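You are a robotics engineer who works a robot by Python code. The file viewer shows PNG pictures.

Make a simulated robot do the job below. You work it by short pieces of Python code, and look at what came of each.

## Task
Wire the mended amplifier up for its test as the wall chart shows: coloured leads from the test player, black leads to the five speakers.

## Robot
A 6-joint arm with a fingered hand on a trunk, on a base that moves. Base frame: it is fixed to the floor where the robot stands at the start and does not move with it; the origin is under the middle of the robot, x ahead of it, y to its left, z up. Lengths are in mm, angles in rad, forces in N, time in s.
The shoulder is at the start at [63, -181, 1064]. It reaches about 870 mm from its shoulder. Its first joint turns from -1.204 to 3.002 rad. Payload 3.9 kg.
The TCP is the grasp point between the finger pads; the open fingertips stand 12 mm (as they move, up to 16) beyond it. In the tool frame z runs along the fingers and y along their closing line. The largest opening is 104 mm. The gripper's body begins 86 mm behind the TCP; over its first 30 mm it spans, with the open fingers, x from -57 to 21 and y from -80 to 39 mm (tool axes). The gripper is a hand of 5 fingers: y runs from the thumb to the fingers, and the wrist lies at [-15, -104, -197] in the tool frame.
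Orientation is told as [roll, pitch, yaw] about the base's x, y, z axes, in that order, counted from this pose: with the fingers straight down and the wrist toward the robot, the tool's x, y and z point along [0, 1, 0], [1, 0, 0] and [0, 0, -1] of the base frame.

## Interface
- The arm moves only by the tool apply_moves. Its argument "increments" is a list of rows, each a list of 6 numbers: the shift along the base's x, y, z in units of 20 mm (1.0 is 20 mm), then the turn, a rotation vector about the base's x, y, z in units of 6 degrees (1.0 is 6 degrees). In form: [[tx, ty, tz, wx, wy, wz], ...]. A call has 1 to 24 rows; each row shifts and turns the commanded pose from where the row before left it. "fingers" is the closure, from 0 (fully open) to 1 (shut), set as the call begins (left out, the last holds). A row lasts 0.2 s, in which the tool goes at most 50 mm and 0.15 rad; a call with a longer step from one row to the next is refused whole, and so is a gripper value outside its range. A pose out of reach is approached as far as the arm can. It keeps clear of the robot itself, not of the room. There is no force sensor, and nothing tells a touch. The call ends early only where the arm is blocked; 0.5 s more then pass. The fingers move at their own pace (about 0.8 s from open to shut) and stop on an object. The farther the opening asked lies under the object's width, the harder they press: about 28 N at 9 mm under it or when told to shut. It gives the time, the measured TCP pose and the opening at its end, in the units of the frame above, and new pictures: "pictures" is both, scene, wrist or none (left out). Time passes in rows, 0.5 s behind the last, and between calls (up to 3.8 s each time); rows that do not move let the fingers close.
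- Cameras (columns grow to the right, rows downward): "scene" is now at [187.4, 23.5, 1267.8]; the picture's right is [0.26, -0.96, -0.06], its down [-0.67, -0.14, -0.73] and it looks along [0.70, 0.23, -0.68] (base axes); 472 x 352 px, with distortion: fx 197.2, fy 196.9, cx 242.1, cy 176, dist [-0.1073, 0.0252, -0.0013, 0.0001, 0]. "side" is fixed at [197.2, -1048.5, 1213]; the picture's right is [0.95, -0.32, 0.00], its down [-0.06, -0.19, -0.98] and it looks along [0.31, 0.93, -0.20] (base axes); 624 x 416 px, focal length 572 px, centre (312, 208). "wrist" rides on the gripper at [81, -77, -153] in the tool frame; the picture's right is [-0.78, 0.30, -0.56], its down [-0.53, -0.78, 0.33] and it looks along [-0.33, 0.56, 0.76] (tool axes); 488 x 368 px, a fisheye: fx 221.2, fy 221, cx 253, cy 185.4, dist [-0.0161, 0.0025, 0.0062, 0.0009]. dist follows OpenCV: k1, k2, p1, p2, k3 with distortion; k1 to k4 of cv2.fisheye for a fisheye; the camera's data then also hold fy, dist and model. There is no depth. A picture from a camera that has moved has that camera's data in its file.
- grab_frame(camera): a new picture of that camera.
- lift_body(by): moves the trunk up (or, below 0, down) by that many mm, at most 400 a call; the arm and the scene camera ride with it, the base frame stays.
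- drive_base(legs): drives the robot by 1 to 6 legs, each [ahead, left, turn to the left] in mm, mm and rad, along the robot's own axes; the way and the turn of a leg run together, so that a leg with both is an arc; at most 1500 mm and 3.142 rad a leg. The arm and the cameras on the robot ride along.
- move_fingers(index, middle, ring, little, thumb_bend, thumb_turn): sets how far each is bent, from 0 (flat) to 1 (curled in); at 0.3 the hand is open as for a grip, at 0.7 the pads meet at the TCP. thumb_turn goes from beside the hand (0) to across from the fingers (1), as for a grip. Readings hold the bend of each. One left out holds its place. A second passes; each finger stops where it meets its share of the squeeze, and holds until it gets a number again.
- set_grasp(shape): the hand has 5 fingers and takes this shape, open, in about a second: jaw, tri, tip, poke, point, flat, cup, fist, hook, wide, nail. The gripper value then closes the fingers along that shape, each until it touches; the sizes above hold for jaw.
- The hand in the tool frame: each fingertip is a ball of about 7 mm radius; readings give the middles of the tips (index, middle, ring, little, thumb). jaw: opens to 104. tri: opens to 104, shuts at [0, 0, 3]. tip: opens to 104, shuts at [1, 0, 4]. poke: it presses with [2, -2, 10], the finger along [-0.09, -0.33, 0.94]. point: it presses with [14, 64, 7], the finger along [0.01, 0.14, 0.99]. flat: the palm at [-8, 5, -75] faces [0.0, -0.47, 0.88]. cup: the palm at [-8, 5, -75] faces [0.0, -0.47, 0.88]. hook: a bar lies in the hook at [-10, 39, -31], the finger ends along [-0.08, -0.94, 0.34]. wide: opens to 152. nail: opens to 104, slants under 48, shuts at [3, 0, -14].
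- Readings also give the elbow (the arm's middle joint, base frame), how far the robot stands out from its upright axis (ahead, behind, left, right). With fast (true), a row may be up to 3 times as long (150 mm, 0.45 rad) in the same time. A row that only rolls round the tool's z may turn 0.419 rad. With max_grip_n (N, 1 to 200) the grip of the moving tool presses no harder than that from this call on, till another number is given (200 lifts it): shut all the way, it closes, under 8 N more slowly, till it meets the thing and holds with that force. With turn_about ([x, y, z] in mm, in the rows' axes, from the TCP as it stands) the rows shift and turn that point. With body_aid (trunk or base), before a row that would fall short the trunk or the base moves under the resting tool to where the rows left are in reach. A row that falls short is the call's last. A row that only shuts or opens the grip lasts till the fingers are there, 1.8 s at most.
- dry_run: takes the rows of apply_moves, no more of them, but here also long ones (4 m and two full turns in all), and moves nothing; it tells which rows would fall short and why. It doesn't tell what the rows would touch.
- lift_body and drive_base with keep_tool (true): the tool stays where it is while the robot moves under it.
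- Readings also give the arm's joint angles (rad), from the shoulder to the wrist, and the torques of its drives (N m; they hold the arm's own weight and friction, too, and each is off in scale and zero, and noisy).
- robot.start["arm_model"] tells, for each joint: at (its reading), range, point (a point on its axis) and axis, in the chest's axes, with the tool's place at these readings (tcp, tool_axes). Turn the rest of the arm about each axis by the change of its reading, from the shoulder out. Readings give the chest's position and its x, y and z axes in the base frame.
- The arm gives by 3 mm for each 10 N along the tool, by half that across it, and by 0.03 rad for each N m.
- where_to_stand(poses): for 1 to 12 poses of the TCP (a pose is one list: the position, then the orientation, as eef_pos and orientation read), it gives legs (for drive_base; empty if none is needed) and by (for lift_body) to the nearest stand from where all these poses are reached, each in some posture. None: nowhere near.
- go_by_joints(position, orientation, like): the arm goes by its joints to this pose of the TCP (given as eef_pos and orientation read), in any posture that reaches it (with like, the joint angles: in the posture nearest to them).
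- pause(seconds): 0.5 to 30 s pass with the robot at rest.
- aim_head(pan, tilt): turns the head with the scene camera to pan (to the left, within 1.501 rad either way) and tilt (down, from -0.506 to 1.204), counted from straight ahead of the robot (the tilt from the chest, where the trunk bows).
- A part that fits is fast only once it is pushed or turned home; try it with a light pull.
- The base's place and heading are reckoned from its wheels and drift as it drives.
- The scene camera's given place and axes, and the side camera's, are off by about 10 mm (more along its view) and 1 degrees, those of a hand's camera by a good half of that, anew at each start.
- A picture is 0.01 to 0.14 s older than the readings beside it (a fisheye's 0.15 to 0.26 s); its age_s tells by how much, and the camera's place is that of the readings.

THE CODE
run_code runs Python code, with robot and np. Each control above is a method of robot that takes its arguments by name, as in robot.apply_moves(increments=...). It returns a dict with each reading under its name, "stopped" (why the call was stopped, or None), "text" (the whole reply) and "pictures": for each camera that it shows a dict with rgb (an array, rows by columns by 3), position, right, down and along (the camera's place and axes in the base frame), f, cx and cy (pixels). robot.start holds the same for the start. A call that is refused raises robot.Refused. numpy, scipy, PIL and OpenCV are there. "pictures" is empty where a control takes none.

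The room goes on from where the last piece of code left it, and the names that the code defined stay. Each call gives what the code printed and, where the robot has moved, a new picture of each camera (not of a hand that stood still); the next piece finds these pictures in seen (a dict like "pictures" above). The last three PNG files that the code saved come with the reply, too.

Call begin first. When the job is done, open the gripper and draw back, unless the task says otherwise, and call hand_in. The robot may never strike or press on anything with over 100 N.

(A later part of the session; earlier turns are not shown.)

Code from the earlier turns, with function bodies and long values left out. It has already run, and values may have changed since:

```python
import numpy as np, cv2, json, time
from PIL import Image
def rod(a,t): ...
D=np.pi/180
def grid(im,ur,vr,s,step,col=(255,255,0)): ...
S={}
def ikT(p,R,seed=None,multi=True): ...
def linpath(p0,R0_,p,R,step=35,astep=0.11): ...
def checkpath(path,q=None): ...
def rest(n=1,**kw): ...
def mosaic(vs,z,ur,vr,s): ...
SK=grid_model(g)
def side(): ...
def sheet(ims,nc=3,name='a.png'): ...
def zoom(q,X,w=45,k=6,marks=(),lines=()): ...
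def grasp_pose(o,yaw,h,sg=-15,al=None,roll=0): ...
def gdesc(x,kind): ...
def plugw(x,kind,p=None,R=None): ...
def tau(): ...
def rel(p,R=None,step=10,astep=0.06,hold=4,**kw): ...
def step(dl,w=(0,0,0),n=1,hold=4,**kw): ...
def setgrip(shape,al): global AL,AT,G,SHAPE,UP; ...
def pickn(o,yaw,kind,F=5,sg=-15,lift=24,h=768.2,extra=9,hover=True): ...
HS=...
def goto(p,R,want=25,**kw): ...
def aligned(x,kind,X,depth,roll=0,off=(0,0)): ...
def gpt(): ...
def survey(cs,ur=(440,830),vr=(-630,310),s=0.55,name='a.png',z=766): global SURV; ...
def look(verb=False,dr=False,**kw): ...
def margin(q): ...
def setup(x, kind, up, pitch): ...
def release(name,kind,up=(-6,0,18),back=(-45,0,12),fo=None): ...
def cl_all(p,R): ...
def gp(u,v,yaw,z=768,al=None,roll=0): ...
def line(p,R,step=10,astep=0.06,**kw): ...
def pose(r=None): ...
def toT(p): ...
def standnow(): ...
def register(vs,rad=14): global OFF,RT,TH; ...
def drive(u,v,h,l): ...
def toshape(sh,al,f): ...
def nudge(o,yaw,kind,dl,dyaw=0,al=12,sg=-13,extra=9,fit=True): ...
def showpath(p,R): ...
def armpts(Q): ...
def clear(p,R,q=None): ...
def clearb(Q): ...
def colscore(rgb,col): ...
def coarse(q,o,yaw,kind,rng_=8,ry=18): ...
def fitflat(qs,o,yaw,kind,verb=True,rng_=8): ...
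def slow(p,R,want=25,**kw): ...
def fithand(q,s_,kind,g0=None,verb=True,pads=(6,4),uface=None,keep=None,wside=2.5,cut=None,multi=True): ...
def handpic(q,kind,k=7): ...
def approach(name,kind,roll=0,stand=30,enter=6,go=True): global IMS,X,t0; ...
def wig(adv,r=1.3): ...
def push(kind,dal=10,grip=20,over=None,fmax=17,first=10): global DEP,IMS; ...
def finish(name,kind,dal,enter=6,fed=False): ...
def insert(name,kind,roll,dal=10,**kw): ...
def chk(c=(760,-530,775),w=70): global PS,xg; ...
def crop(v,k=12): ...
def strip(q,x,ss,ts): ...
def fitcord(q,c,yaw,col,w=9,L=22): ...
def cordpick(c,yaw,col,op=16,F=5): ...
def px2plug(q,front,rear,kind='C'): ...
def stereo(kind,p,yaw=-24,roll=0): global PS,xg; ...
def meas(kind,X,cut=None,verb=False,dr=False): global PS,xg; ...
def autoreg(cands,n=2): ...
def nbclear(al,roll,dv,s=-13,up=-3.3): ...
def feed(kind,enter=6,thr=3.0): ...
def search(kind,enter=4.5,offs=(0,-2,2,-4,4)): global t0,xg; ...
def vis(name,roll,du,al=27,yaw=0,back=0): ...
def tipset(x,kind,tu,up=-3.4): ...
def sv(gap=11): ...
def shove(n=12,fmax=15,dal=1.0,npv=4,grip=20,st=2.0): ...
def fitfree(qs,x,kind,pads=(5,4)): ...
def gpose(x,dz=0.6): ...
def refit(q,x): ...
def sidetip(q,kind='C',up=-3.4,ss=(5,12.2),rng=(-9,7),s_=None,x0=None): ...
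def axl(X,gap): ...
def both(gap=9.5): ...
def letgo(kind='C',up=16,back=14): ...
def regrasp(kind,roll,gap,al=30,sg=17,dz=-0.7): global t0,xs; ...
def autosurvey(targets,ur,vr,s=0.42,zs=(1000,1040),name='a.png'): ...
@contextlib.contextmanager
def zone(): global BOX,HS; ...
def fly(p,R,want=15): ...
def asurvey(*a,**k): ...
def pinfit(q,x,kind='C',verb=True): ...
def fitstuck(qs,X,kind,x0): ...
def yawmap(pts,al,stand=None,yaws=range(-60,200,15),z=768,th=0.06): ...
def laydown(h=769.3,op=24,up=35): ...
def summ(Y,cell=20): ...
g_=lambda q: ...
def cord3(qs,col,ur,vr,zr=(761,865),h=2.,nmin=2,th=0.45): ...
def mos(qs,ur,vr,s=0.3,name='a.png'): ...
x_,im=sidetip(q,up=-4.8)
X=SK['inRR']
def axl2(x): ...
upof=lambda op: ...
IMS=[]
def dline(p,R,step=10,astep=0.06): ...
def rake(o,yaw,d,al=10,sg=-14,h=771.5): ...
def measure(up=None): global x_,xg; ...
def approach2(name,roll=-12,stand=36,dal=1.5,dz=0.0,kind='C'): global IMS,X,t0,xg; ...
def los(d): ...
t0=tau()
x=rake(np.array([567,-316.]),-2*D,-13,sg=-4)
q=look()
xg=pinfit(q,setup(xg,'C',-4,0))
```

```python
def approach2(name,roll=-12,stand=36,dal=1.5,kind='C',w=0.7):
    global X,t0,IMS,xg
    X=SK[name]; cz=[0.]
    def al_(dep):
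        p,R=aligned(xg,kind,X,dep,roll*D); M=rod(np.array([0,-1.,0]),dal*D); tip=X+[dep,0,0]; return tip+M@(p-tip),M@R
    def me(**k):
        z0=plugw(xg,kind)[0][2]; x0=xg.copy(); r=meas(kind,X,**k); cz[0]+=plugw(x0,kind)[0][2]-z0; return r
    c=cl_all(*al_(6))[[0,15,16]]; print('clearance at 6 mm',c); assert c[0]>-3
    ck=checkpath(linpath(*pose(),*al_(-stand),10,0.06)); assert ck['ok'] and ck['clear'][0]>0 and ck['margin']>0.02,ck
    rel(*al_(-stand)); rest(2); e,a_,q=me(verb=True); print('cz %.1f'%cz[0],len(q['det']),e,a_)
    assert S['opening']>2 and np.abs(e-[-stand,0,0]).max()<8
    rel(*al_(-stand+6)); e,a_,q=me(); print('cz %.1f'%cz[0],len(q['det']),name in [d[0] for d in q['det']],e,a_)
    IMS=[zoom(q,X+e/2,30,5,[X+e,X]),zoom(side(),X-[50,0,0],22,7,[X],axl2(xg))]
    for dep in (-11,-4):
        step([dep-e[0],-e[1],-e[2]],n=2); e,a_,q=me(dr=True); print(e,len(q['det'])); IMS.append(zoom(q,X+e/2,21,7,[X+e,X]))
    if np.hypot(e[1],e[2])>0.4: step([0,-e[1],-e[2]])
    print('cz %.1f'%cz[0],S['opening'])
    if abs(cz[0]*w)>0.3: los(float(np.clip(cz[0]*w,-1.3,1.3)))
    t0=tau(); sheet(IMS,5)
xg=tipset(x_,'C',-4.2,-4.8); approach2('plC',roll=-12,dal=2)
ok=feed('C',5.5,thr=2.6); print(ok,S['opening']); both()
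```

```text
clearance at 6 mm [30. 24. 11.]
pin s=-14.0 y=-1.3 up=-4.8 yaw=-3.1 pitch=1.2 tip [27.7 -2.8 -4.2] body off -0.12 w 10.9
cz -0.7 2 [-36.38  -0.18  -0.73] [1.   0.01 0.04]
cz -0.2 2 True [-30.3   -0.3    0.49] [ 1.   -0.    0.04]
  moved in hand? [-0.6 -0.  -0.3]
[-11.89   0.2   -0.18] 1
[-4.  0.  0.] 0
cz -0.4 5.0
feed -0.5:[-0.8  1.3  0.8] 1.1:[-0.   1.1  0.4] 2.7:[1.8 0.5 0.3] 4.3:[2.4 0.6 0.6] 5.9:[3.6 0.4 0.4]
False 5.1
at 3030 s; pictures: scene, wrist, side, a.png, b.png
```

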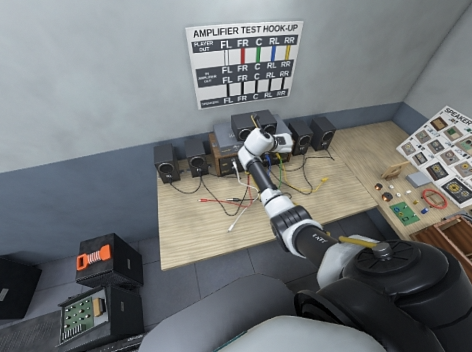

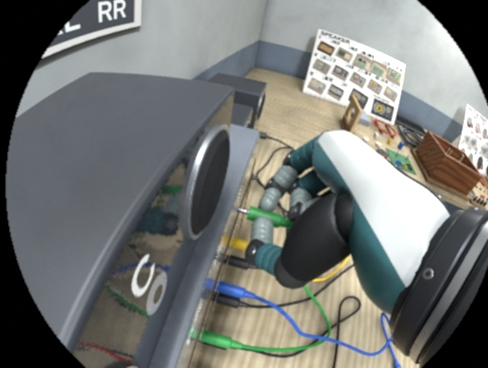

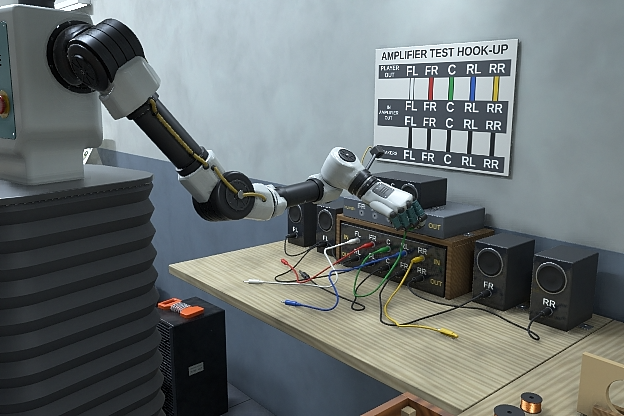

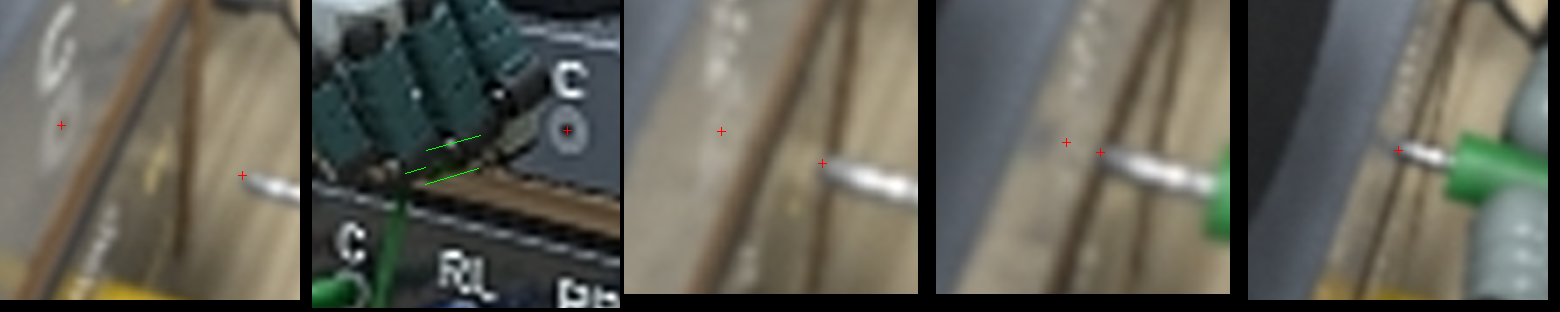

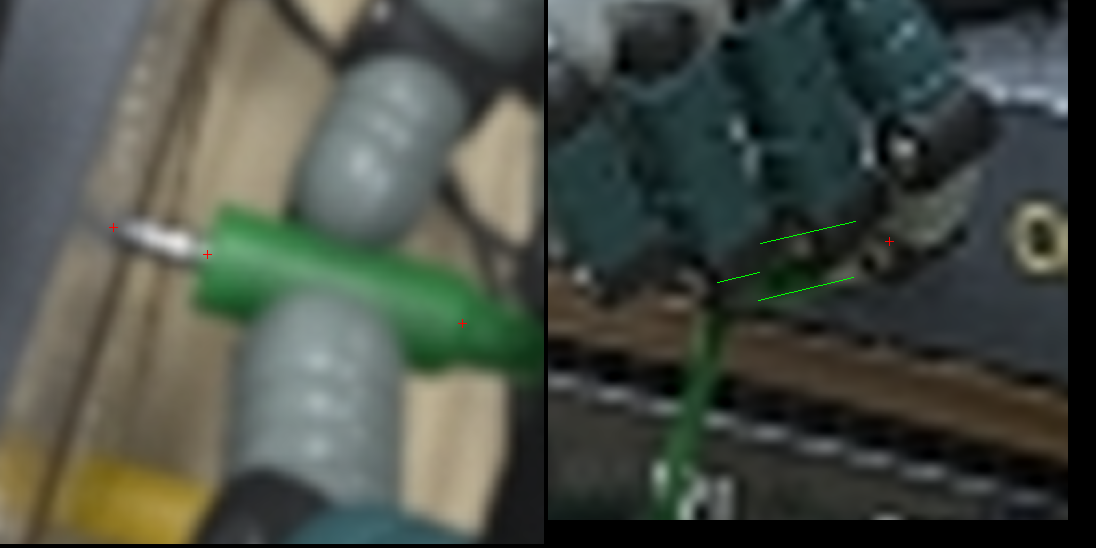

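```python
letgo(); ok=regrasp('C',-12,9.2); print(ok)
```

```text
gap 8.6 yaw 5.4 pitch 8.1 [-0.25  0.08] 1.654361322693537
gap 8.7 yaw 2.7 pitch 11.4 [ 0.06 -0.  ] 1.8042089486611925
1 [ 1.02 -0.44 -0.77]
[ 0.03 -0.86 -0.17]
held 5.6
[3.3 2.  1.1] 5.2 [-25.13  -1.92   0.07]
True
at 3046 s; pictures: scene, wrist, side, a.png
```

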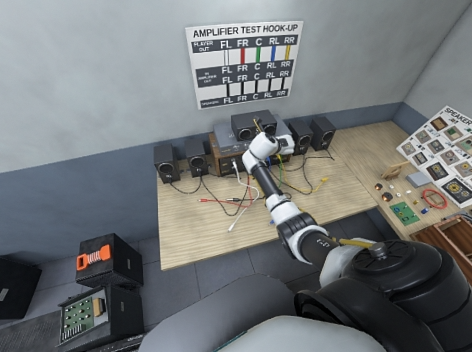

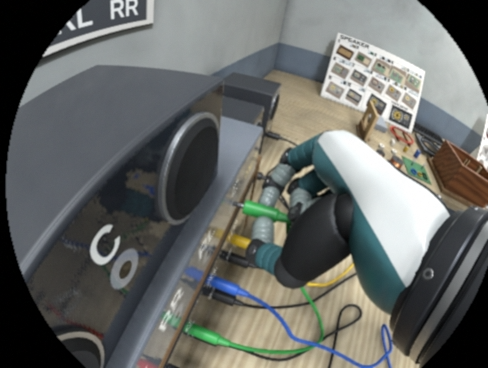

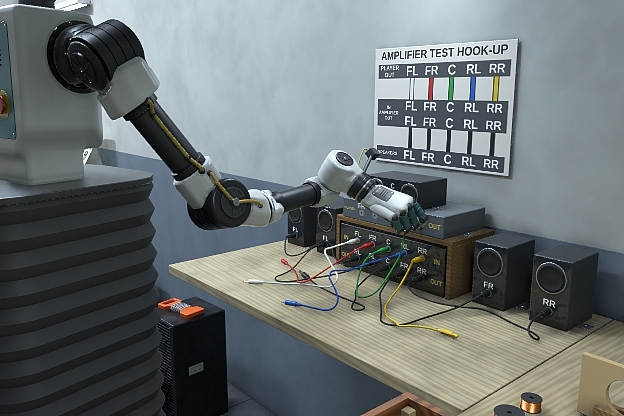

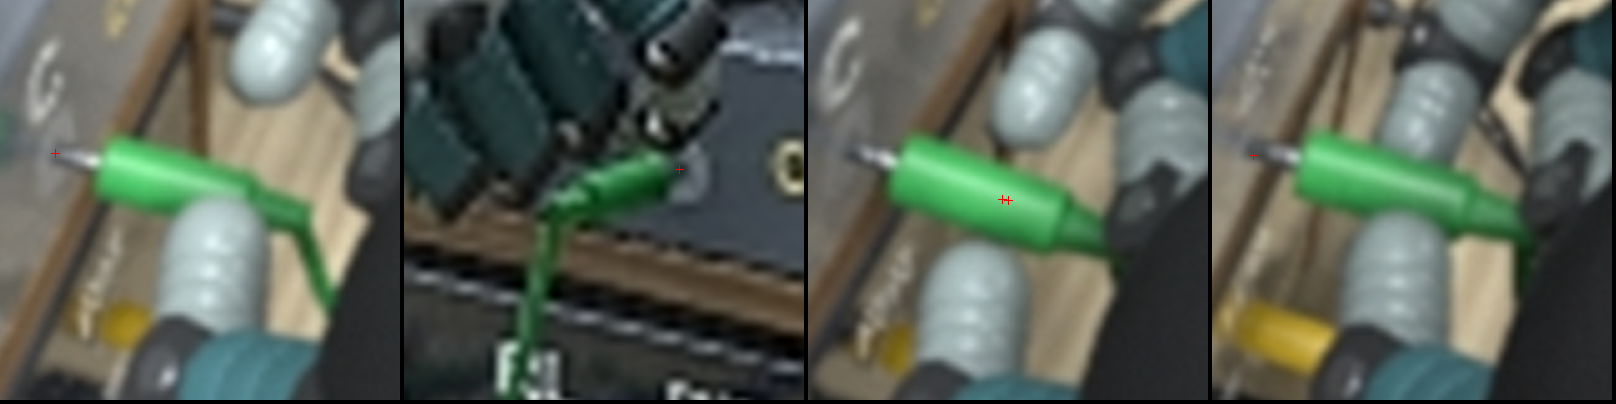

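```python
step([0,0.8,-0.5],hold=2)
F=shove(n=10,fmax=13.5,dal=1.0,grip=17)
```

```text
-23:4.7 -21:4.4 -19:7.0 -17:9.0 -15:9.8 -13:11.6 -11:9.6 -9:12.9 -7:13.5 [13.5  3.2  3. ] 5.4 [33. 13.  7.]
at 3056 s; pictures: scene, wrist, side, c.png
```

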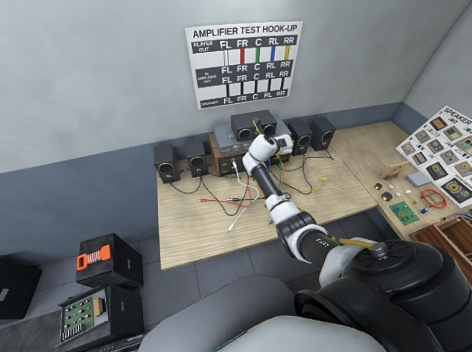

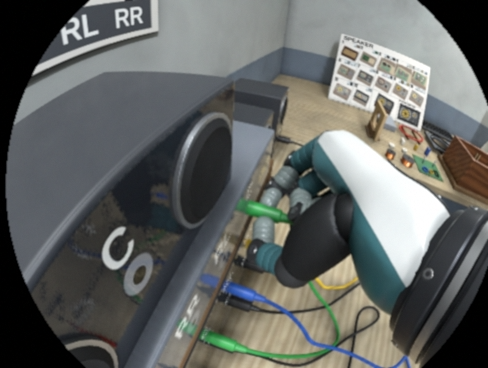

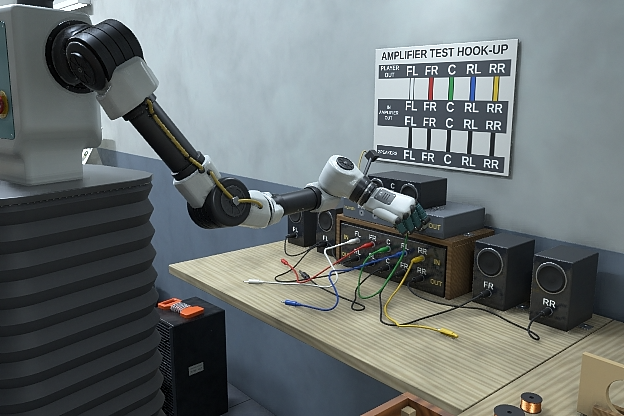

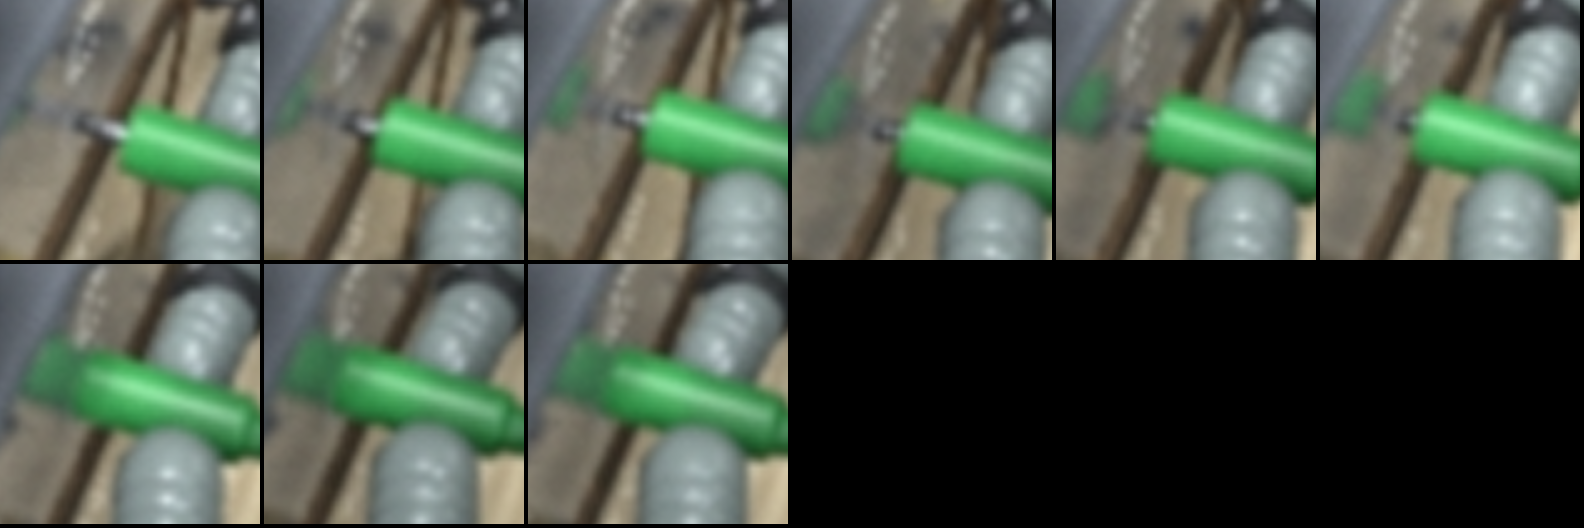

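```python
release('plC','C')
step([-50,0,5],n=3); print(gpt())
ZONES=[[[595,-400,700],[800,-40,850]],[[540,-240,700],[600,-150,835]],[[700,-300,700],[800,-40,922]]]
with zone(): survey([([560,-140,1040],50,-5,10)],ur=(440,830),vr=(-400,40),s=0.33)
```

```text
pull [-2.9  3.9  2.4]
plC gap by rear edge 1.50 rings 4
[ 679.44 -245.21  947.66]
at 3071 s; pictures: scene, wrist, side, b.png, a.png
```

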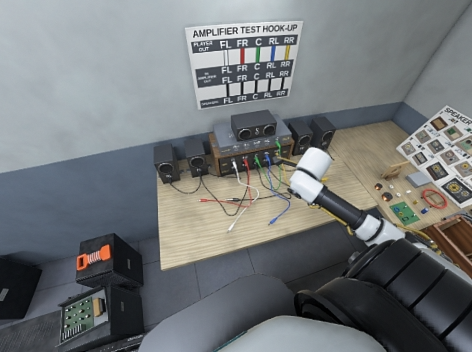

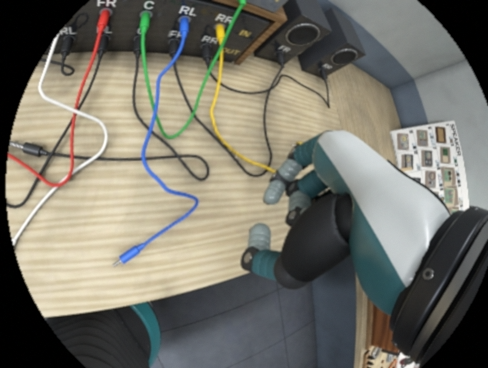

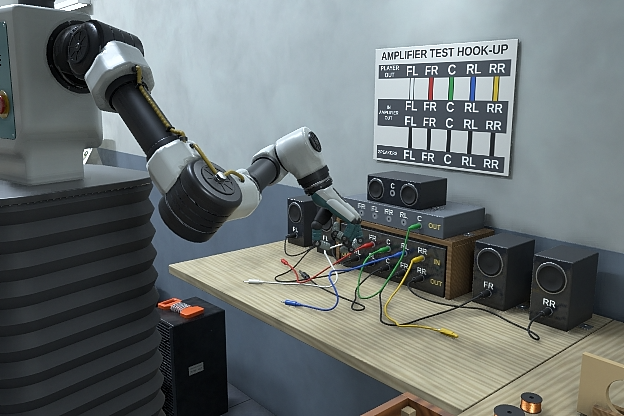

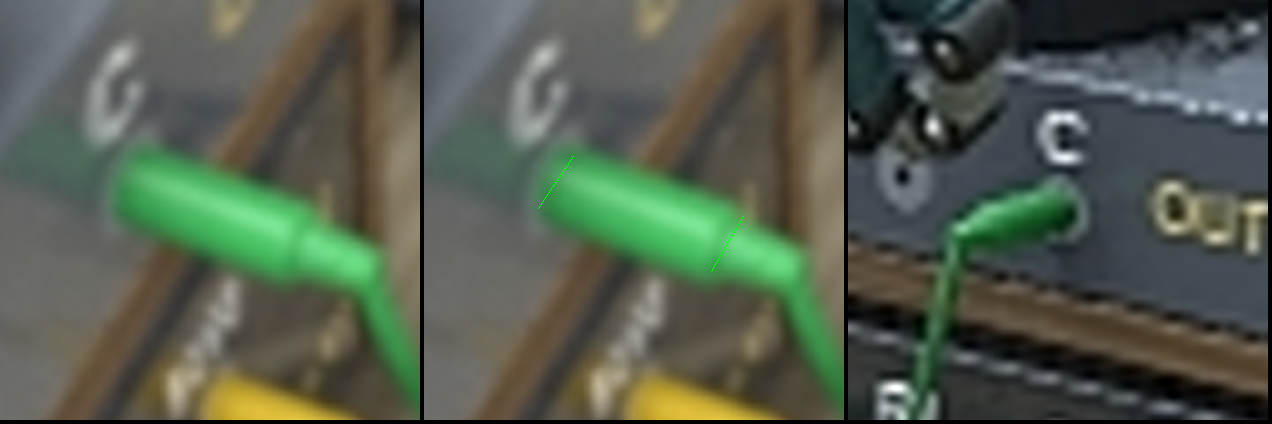

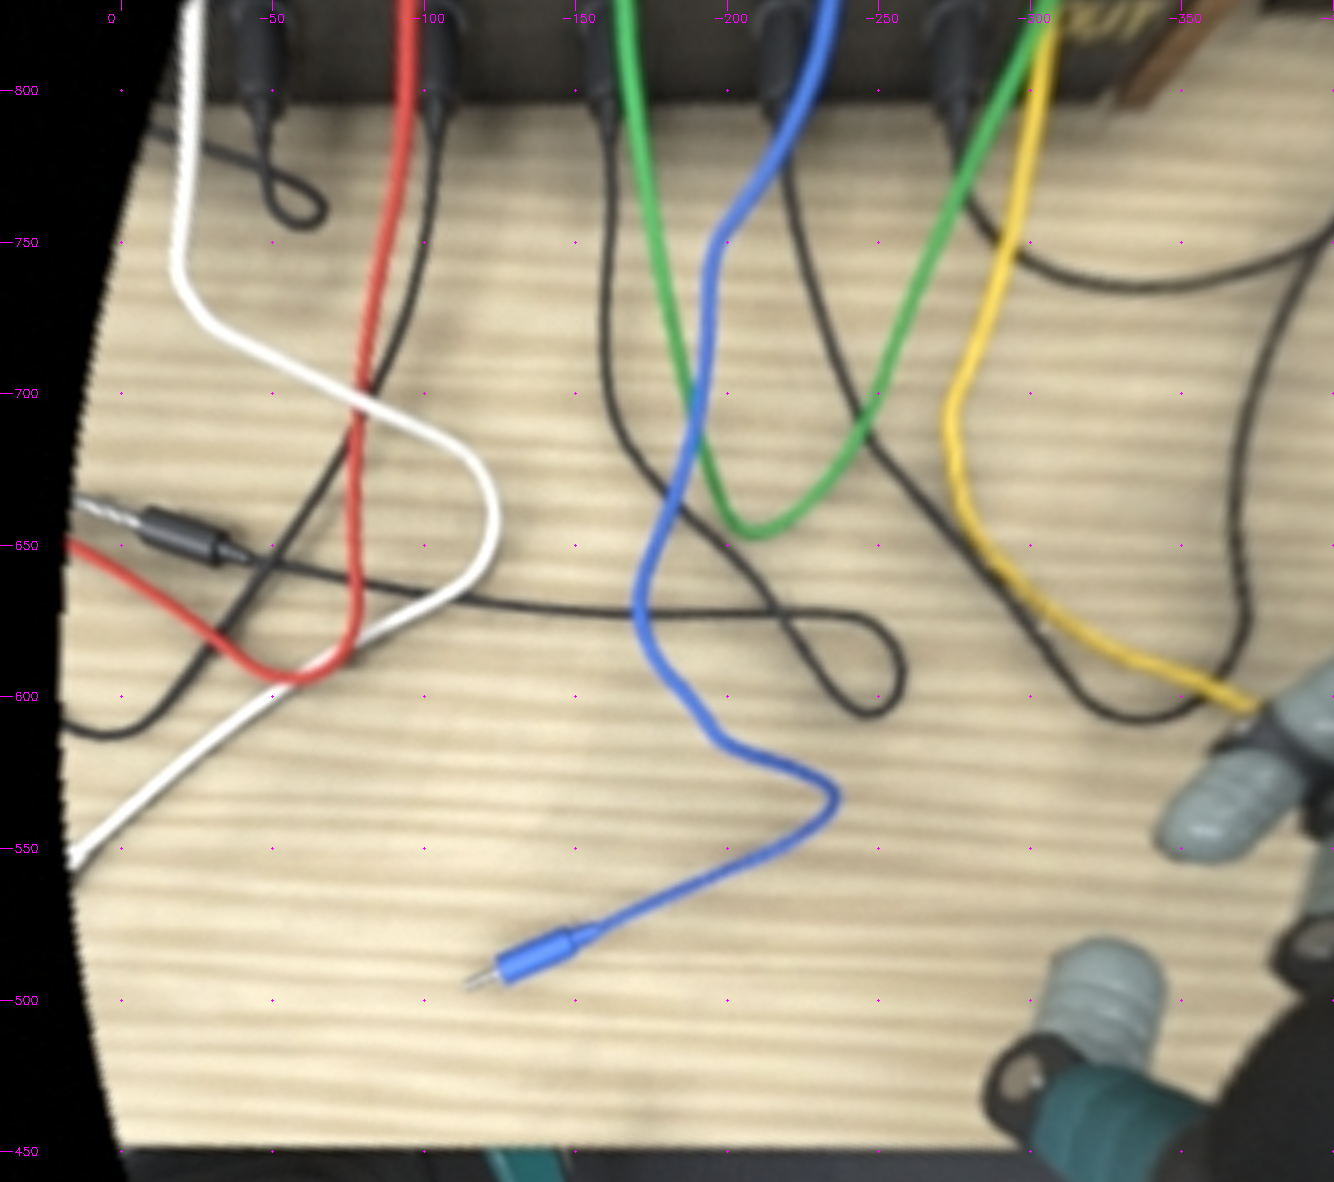

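```python
import inspect
print(gpt(),standnow(),ZONES)
```

```text
[ 546.27 -239.61  905.2 ] (126.8, 118.1, 0.21618070804450074, 200.0) [[[595, -400, 700], [800, -40, 850]], [[540, -240, 700], [600, -150, 835]], [[700, -300, 700], [800, -40, 922]]]
at 3071 s; pictures: none, as the robot has not moved
```

```python
q=look()
Image.fromarray(q['rgb']).resize((976,736),Image.LANCZOS).save('w.png')
ur=(440,830);vr=(-500,200)
Image.fromarray(grid(mosaic([q],766,ur,vr,0.6),ur,vr,0.6,50,(255,0,255))).save('a.png')
Image.fromarray(side()['rgb']).resize((1248,832),Image.LANCZOS).save('s.png')
```

```text
at 3071 s; pictures: w.png, a.png, s.png
```

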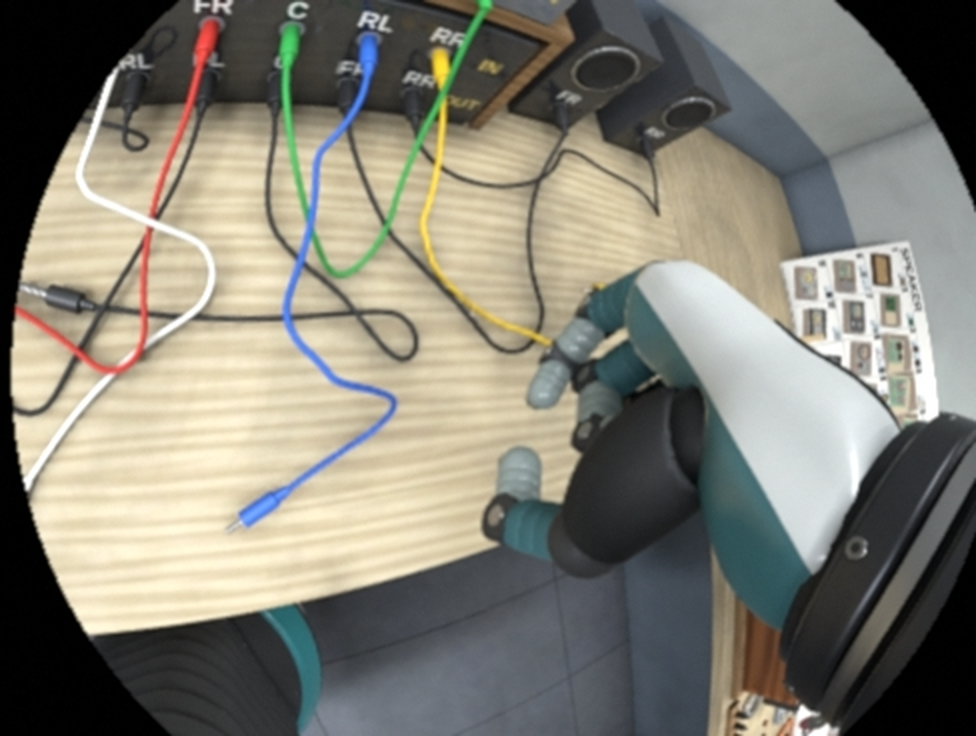

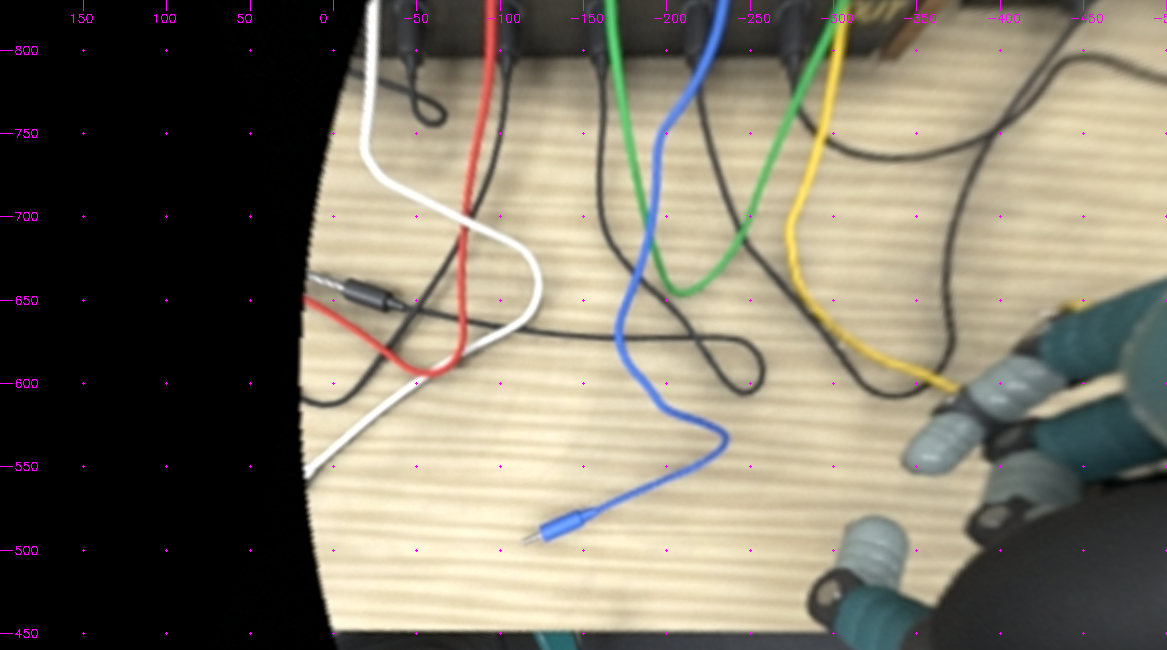

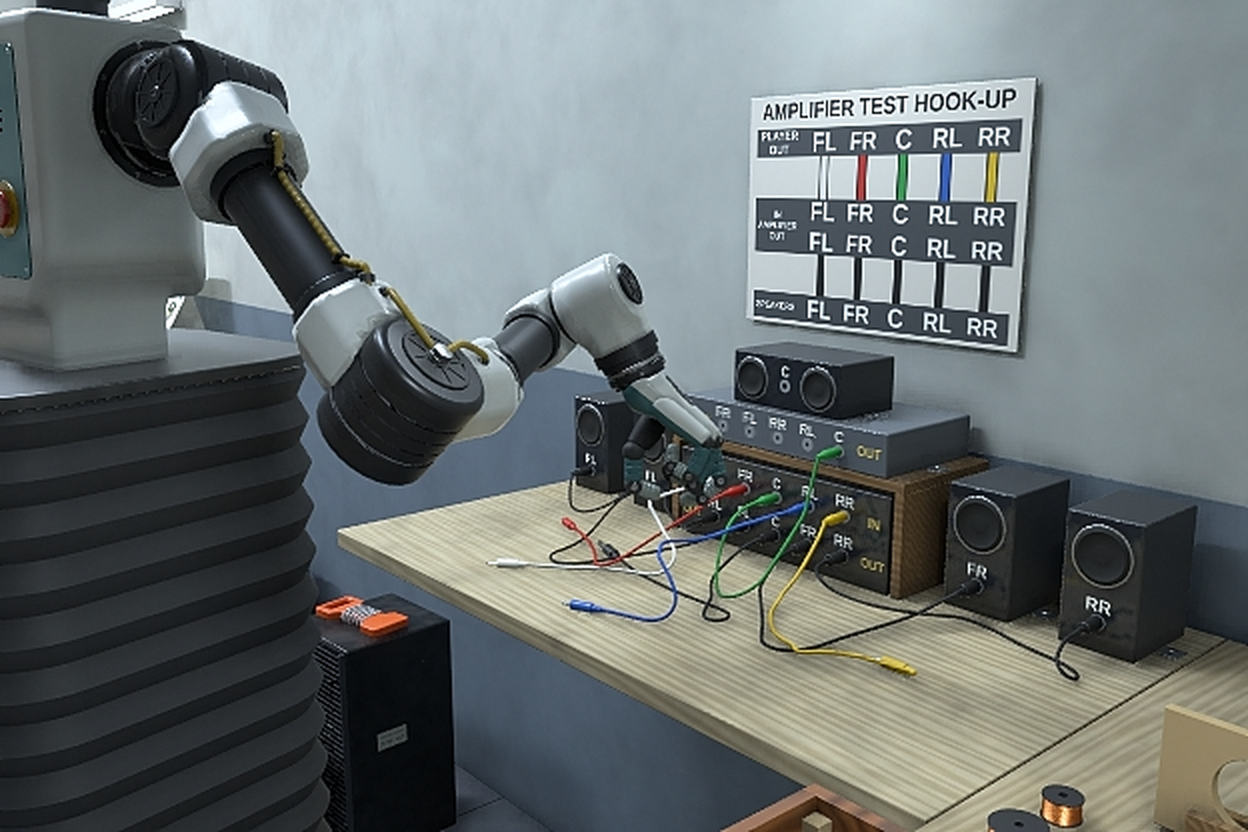

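```python
COL='blue'
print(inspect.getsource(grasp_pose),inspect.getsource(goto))
x,ps=fitflat([q],(509,-125),112*D,'C')
setgrip('nail',27)
for h in (767.7,800,850):
    p,R=grasp_pose(x,x[3],h,-16); qq=ikT(p,R); print(h,None if qq is None else (margin(qq),clear(p,R,qq)))
    with zone(): print(clear(p,R))
xb=x.copy()
```

```text
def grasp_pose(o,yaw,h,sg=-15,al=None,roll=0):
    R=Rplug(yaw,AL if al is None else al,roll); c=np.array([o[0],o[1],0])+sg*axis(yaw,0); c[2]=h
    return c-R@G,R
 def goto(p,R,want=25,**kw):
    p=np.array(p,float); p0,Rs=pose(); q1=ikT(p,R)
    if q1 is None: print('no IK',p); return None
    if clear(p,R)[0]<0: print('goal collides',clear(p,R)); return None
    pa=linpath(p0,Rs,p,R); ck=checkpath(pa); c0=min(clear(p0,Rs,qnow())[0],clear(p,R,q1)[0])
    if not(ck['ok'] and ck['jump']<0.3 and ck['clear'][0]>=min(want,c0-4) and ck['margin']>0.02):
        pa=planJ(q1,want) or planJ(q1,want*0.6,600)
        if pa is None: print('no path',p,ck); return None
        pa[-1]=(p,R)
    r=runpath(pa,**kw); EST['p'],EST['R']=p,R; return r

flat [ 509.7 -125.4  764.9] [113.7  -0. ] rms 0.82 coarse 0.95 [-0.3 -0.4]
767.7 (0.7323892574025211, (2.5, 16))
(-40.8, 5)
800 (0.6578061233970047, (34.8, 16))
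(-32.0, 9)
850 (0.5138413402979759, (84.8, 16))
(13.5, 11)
at 3071 s; pictures: none, as the robot has not moved
```

```python
s_=side()
Yb=cord3([q,s_],'blue',(490,790),(-260,-110))
print(sorted(summ(Yb)))
def hdist(p,R,Y):
    P_=p+HS[:,:3]@R.T
    d=np.linalg.norm(P_[:,None]-Y[None],axis=2)-HS[:,3:4]; j=d.argmin(1)
    return [(i,round(float(d[i,j[i]])),Y[j[i]].astype(int).tolist(),P_[i].round().astype(int).tolist(),int(HS[i,3])) for i in range(len(HS)) if d[i,j[i]]<20]
p,R=grasp_pose(xb,xb[3],767.7,-16)
for t in hdist(p,R,Yb): print(t)
print(HS.round())
```

```text
[([512, -132, 767], 88), ([519, -147, 767], 88), ([527, -164, 764], 21), ([533, -178, 764], 18), ([540, -194, 764], 22), ([548, -212, 764], 24), ([556, -225, 770], 21), ([564, -215, 818], 33), ([567, -227, 781], 23), ([568, -203, 838], 48), ([569, -220, 796], 64), ([575, -206, 810], 38), ([577, -215, 779], 36), ([577, -195, 820], 40), ([578, -205, 793], 36), ([580, -186, 828], 25), ([581, -208, 767], 28), ([586, -188, 803], 56), ([588, -182, 816], 19), ([592, -194, 764], 29), ([593, -176, 825], 41), ([597, -187, 778], 18), ([597, -178, 805], 35), ([599, -181, 790], 37), ([604, -182, 771], 47), ([606, -167, 822], 41), ([610, -173, 789], 46), ([617, -174, 768], 69), ([629, -168, 823], 30), ([646, -174, 821], 35), ([663, -178, 825], 56), ([678, -179, 844], 19), ([679, -181, 825], 41), ([693, -182, 826], 29), ([699, -183, 842], 41), ([707, -185, 826], 34), ([716, -191, 834], 55), ([730, -200, 837], 104), ([735, -201, 857], 21), ([744, -205, 836], 44), ([746, -205, 849], 82), ([753, -209, 814], 87), ([756, -203, 860], 46), ([758, -208, 841], 72), ([765, -205, 853], 36), ([768, -211, 840], 60), ([769, -213, 819], 79), ([779, -206, 848], 87), ([781, -211, 837], 157)]
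(3, 13, [558, -206, 839], [510, -212, 854], 38)
(5, -6, [574, -204, 809], [565, -200, 809], 16)
(6, 4, [576, -188, 831], [556, -180, 826], 18)
(9, 17, [542, -194, 765], [563, -183, 776], 9)
(10, 1, [538, -190, 767], [539, -190, 777], 9)
(12, 0, [530, -172, 769], [531, -174, 777], 9)
(13, 20, [524, -146, 771], [552, -146, 779], 9)
(14, 1, [522, -156, 771], [524, -158, 781], 9)
[[  82.  -85. -156.   20.]
 [ -15.  -71. -153.   48.]
 [ -15. -104. -197.   60.]
 [ -15.  -35. -120.   38.]
 [   8.   20.  -88.   16.]
 [ -45.   20.  -85.   16.]
 [ -18.   20.  -90.   18.]
 [   0.  -30.  -80.   18.]
 [   0.  -42.  -50.   13.]
 [ -46.   25.  -48.    9.]
 [ -42.    0.  -48.    9.]
 [ -27.   30.  -38.    9.]
 [ -26.    0.  -40.    9.]
 [ -10.   30.  -33.    9.]
 [  -9.    0.  -35.    9.]
 [   3.   48.  -36.    9.]
 [   2.  -42.  -19.    9.]]
at 3071 s; pictures: none, as the robot has not moved
```

```python
p,R=grasp_pose(xb,xb[3],865,-16); fly(p,R); rest(2)
p,R=grasp_pose(xb,xb[3],800,-16); line(p,R)
xg=pickn(xb[:2],xb[3],'C',sg=-16,lift=20,h=767.7)
print(xg, gdesc(xg,'C') if xg is not None else None)
```

```text
flat [ 509.6 -123.8  764.9] [113.5   0. ] rms 0.98 coarse 0.91 [-0.1 -0.4]
flat [ 509.1 -123.6  764.9] [114.7   0. ] rms 1.11 coarse 0.92 [-0.5  0.2]
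at [ 0.83 -0.2   0.39 -0.08  0.25  0.1 ] 768.1 -1.9
at [ 0.7  -0.16  0.23 -0.07  0.16  0.08] 767.9 -3.1
shut 7.0 [3.7, 9.0, -14.9] [2.7, -12.5, -16.2] 767.5 [ 0.78  0.6  -3.24]
hand s=-15.5 y=-0.4 up=-2.6 yaw=-1.2 pitch=0.0 tip [29.2 -1.  -2.6] rms 0.92
lifted 6.3 [3.7, 9.0, -14.9] [2.7, -12.5, -16.2]
hand s=-15.3 y=-1.8 up=-2.6 yaw=-2.3 pitch=-0.0 tip [28.9 -3.  -2.6] rms 0.89
[14.83 -2.92 -5.29 -0.04 -0.  ] s=-15.3 y=-1.8 up=-2.6 yaw=-2.3 pitch=-0.0 tip [28.9 -3.  -2.6]
at 3088 s; pictures: scene, wrist, side, a.png
```

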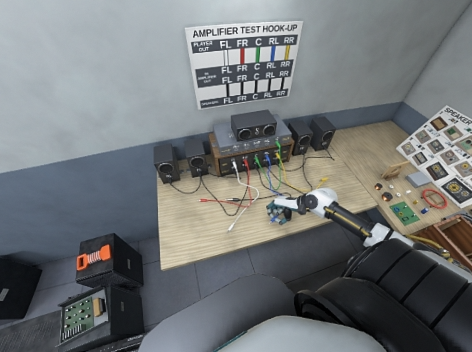

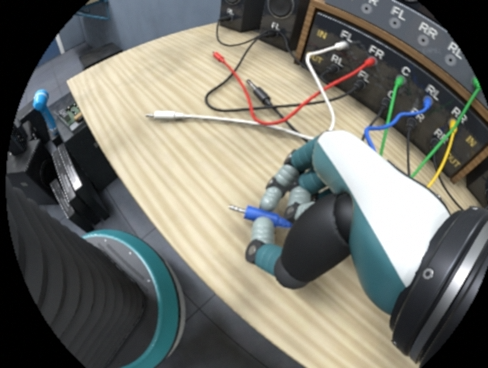

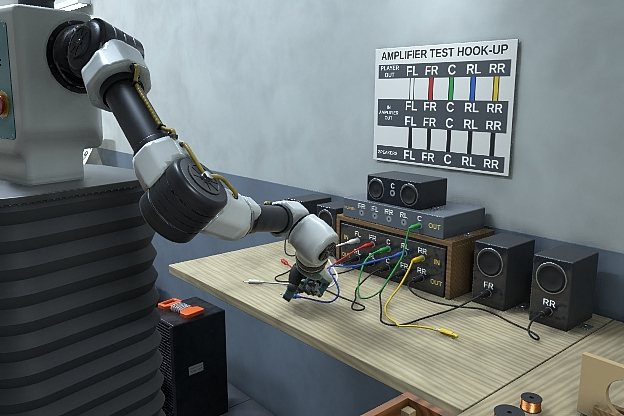

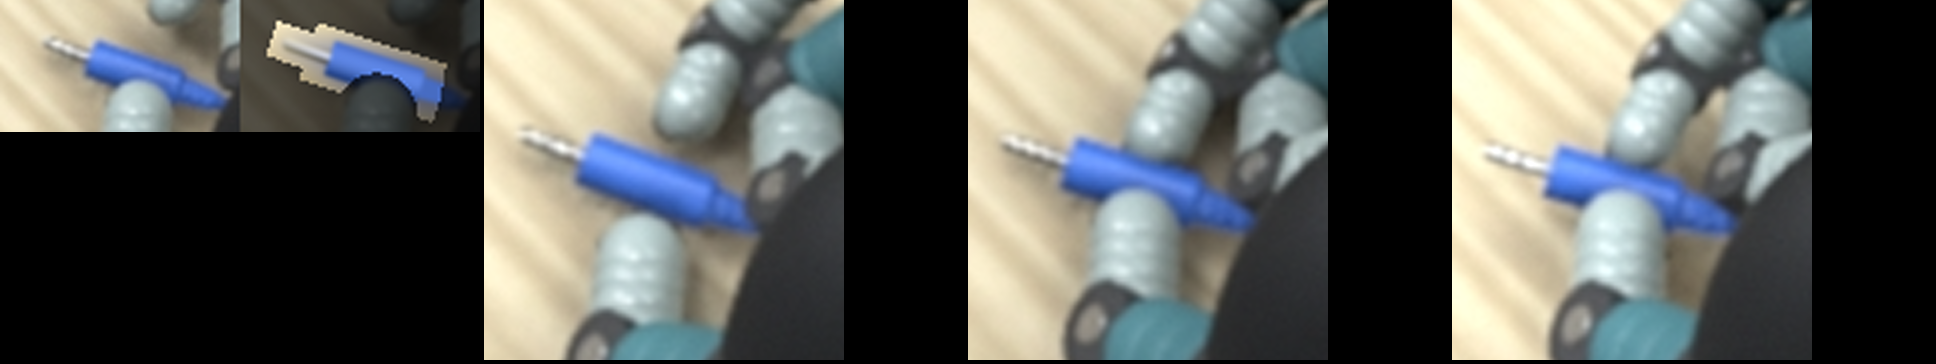

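```python
rest(4,fingers=1.0,max_grip_n=8); q=look(); xg=pinfit(q,setup(xg,'C',-4,0)); print(S['opening'])
line(*gp(525,-150,80,815,27,0))
line(*gp(545,-170,30,850,27,-5))
line(*gp(570,-190,-10,885,27,-10)); rest(2); q=look(); print(S['opening'])
xg=pinfit(q,setup(xg,'C',-4,0))
s_=side(); sheet([zoom(s_,np.array([660,-200,850]),90,5),handpic(q,'C',6)],2)
```

```text
pin s=-15.6 y=-2.8 up=-4.0 yaw=3.1 pitch=-0.0 tip [29.4 -1.2 -4. ] body off 0.15 w 10.9
5.7
5.2
pin s=-16.0 y=-2.4 up=-4.0 yaw=2.5 pitch=0.0 tip [29.8 -1.1 -4. ] body off 0.08 w 10.6
at 3099 s; pictures: scene, wrist, side, a.png
```

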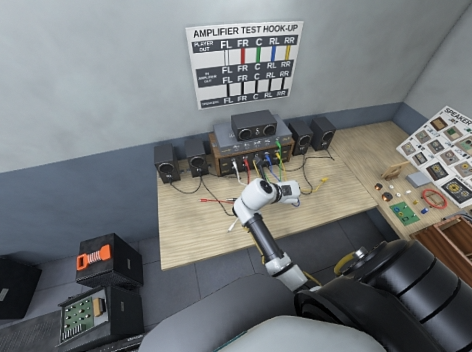

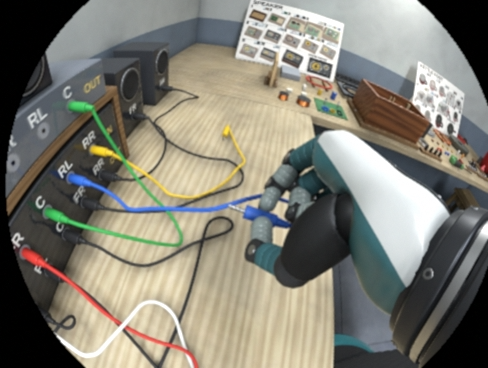

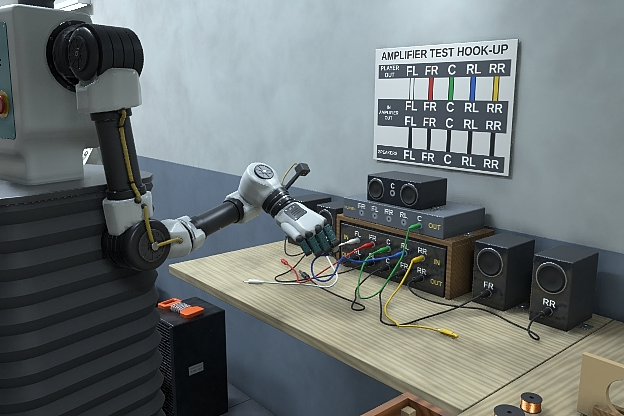

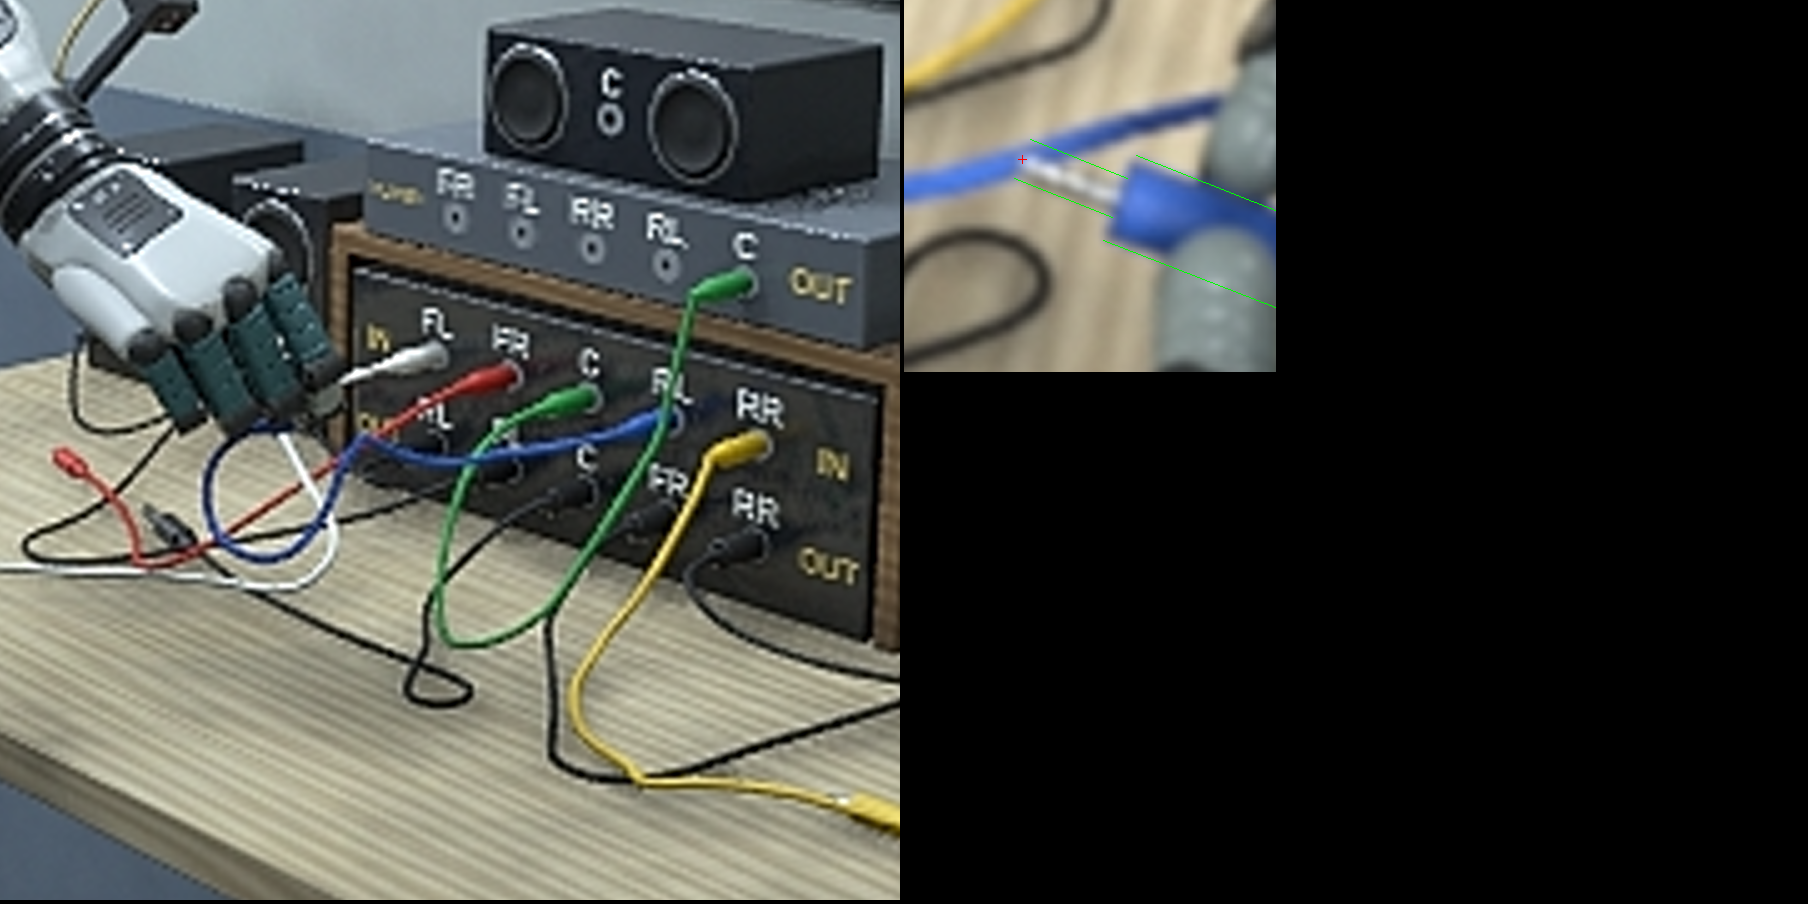

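```python
line(*gp(630,-200,-25,925,27,-10))
line(*gp(705,-205,-30,929,27,-10))
measure()
```

```text
loc vs reading [ 0.8 -0.4  0.4] 1 5.2 -5.4
pin s=-16.2 y=-1.5 up=-5.4 yaw=1.5 pitch=2.0 tip [30.1 -0.7 -4.4] body off -0.08 w 10.7
side: tip up -1.9 contrast 205/16 s=-15.8 y=-1.5 up=-5.4 yaw=-0.9 pitch=7.0 tip [30.  -1.9 -1.9]
at 3105 s; pictures: scene, wrist, side, a.png
```

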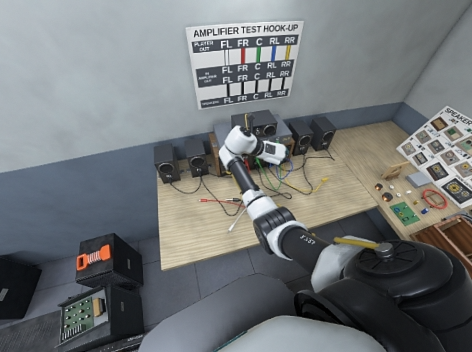

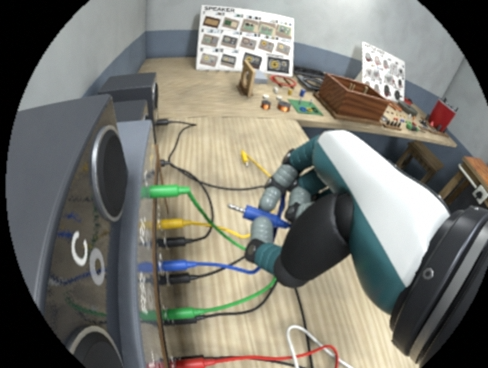

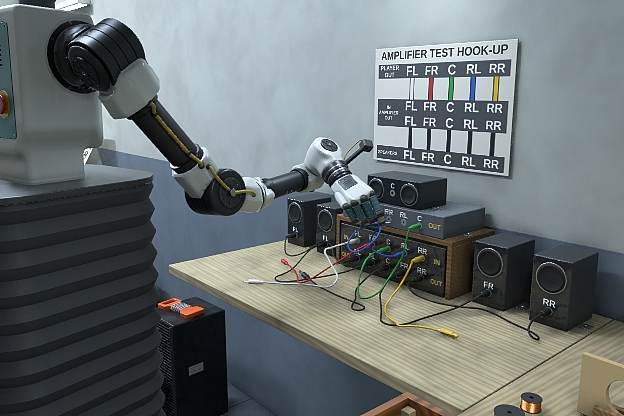

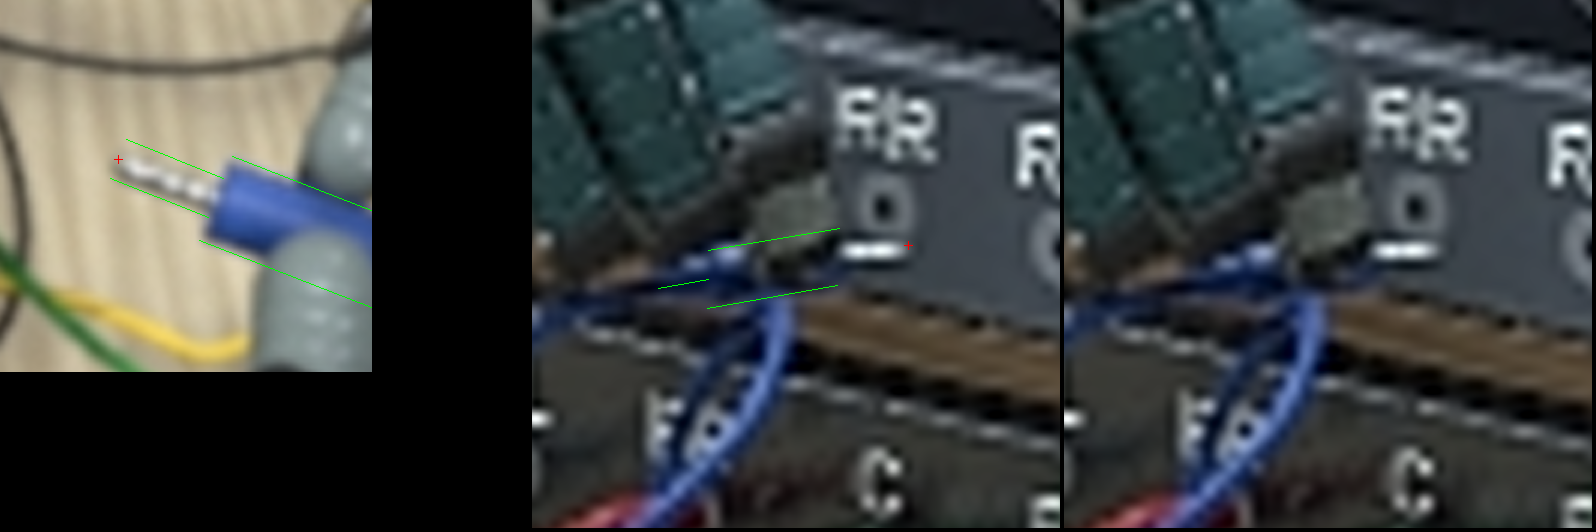

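```python
xg=tipset(x_,'C',-2.3,-5.0); print(gdesc(xg,'C'))
approach2('plRL',roll=-12,dal=2)
```

```text
s=-16.0 y=-1.7 up=-5.0 yaw=-0.1 pitch=5.3 tip [30.  -1.7 -2.3]
clearance at 6 mm [28. 22. 15.]
pin s=-16.3 y=-1.6 up=-5.0 yaw=-0.0 pitch=5.3 tip [30.3 -1.7 -2.3] body off -0.03 w 10.9
cz 0.6 2 [-37.03  -0.13   0.58] [1.   0.01 0.03]
cz 0.6 2 False [-30.74   0.47  -0.01] [1.   0.   0.04]
[-11.34  -0.04  -0.11] 1
[-4.  0.  0.] 0
cz 0.5 5.2
at 3113 s; pictures: scene, wrist, side, a.png
```

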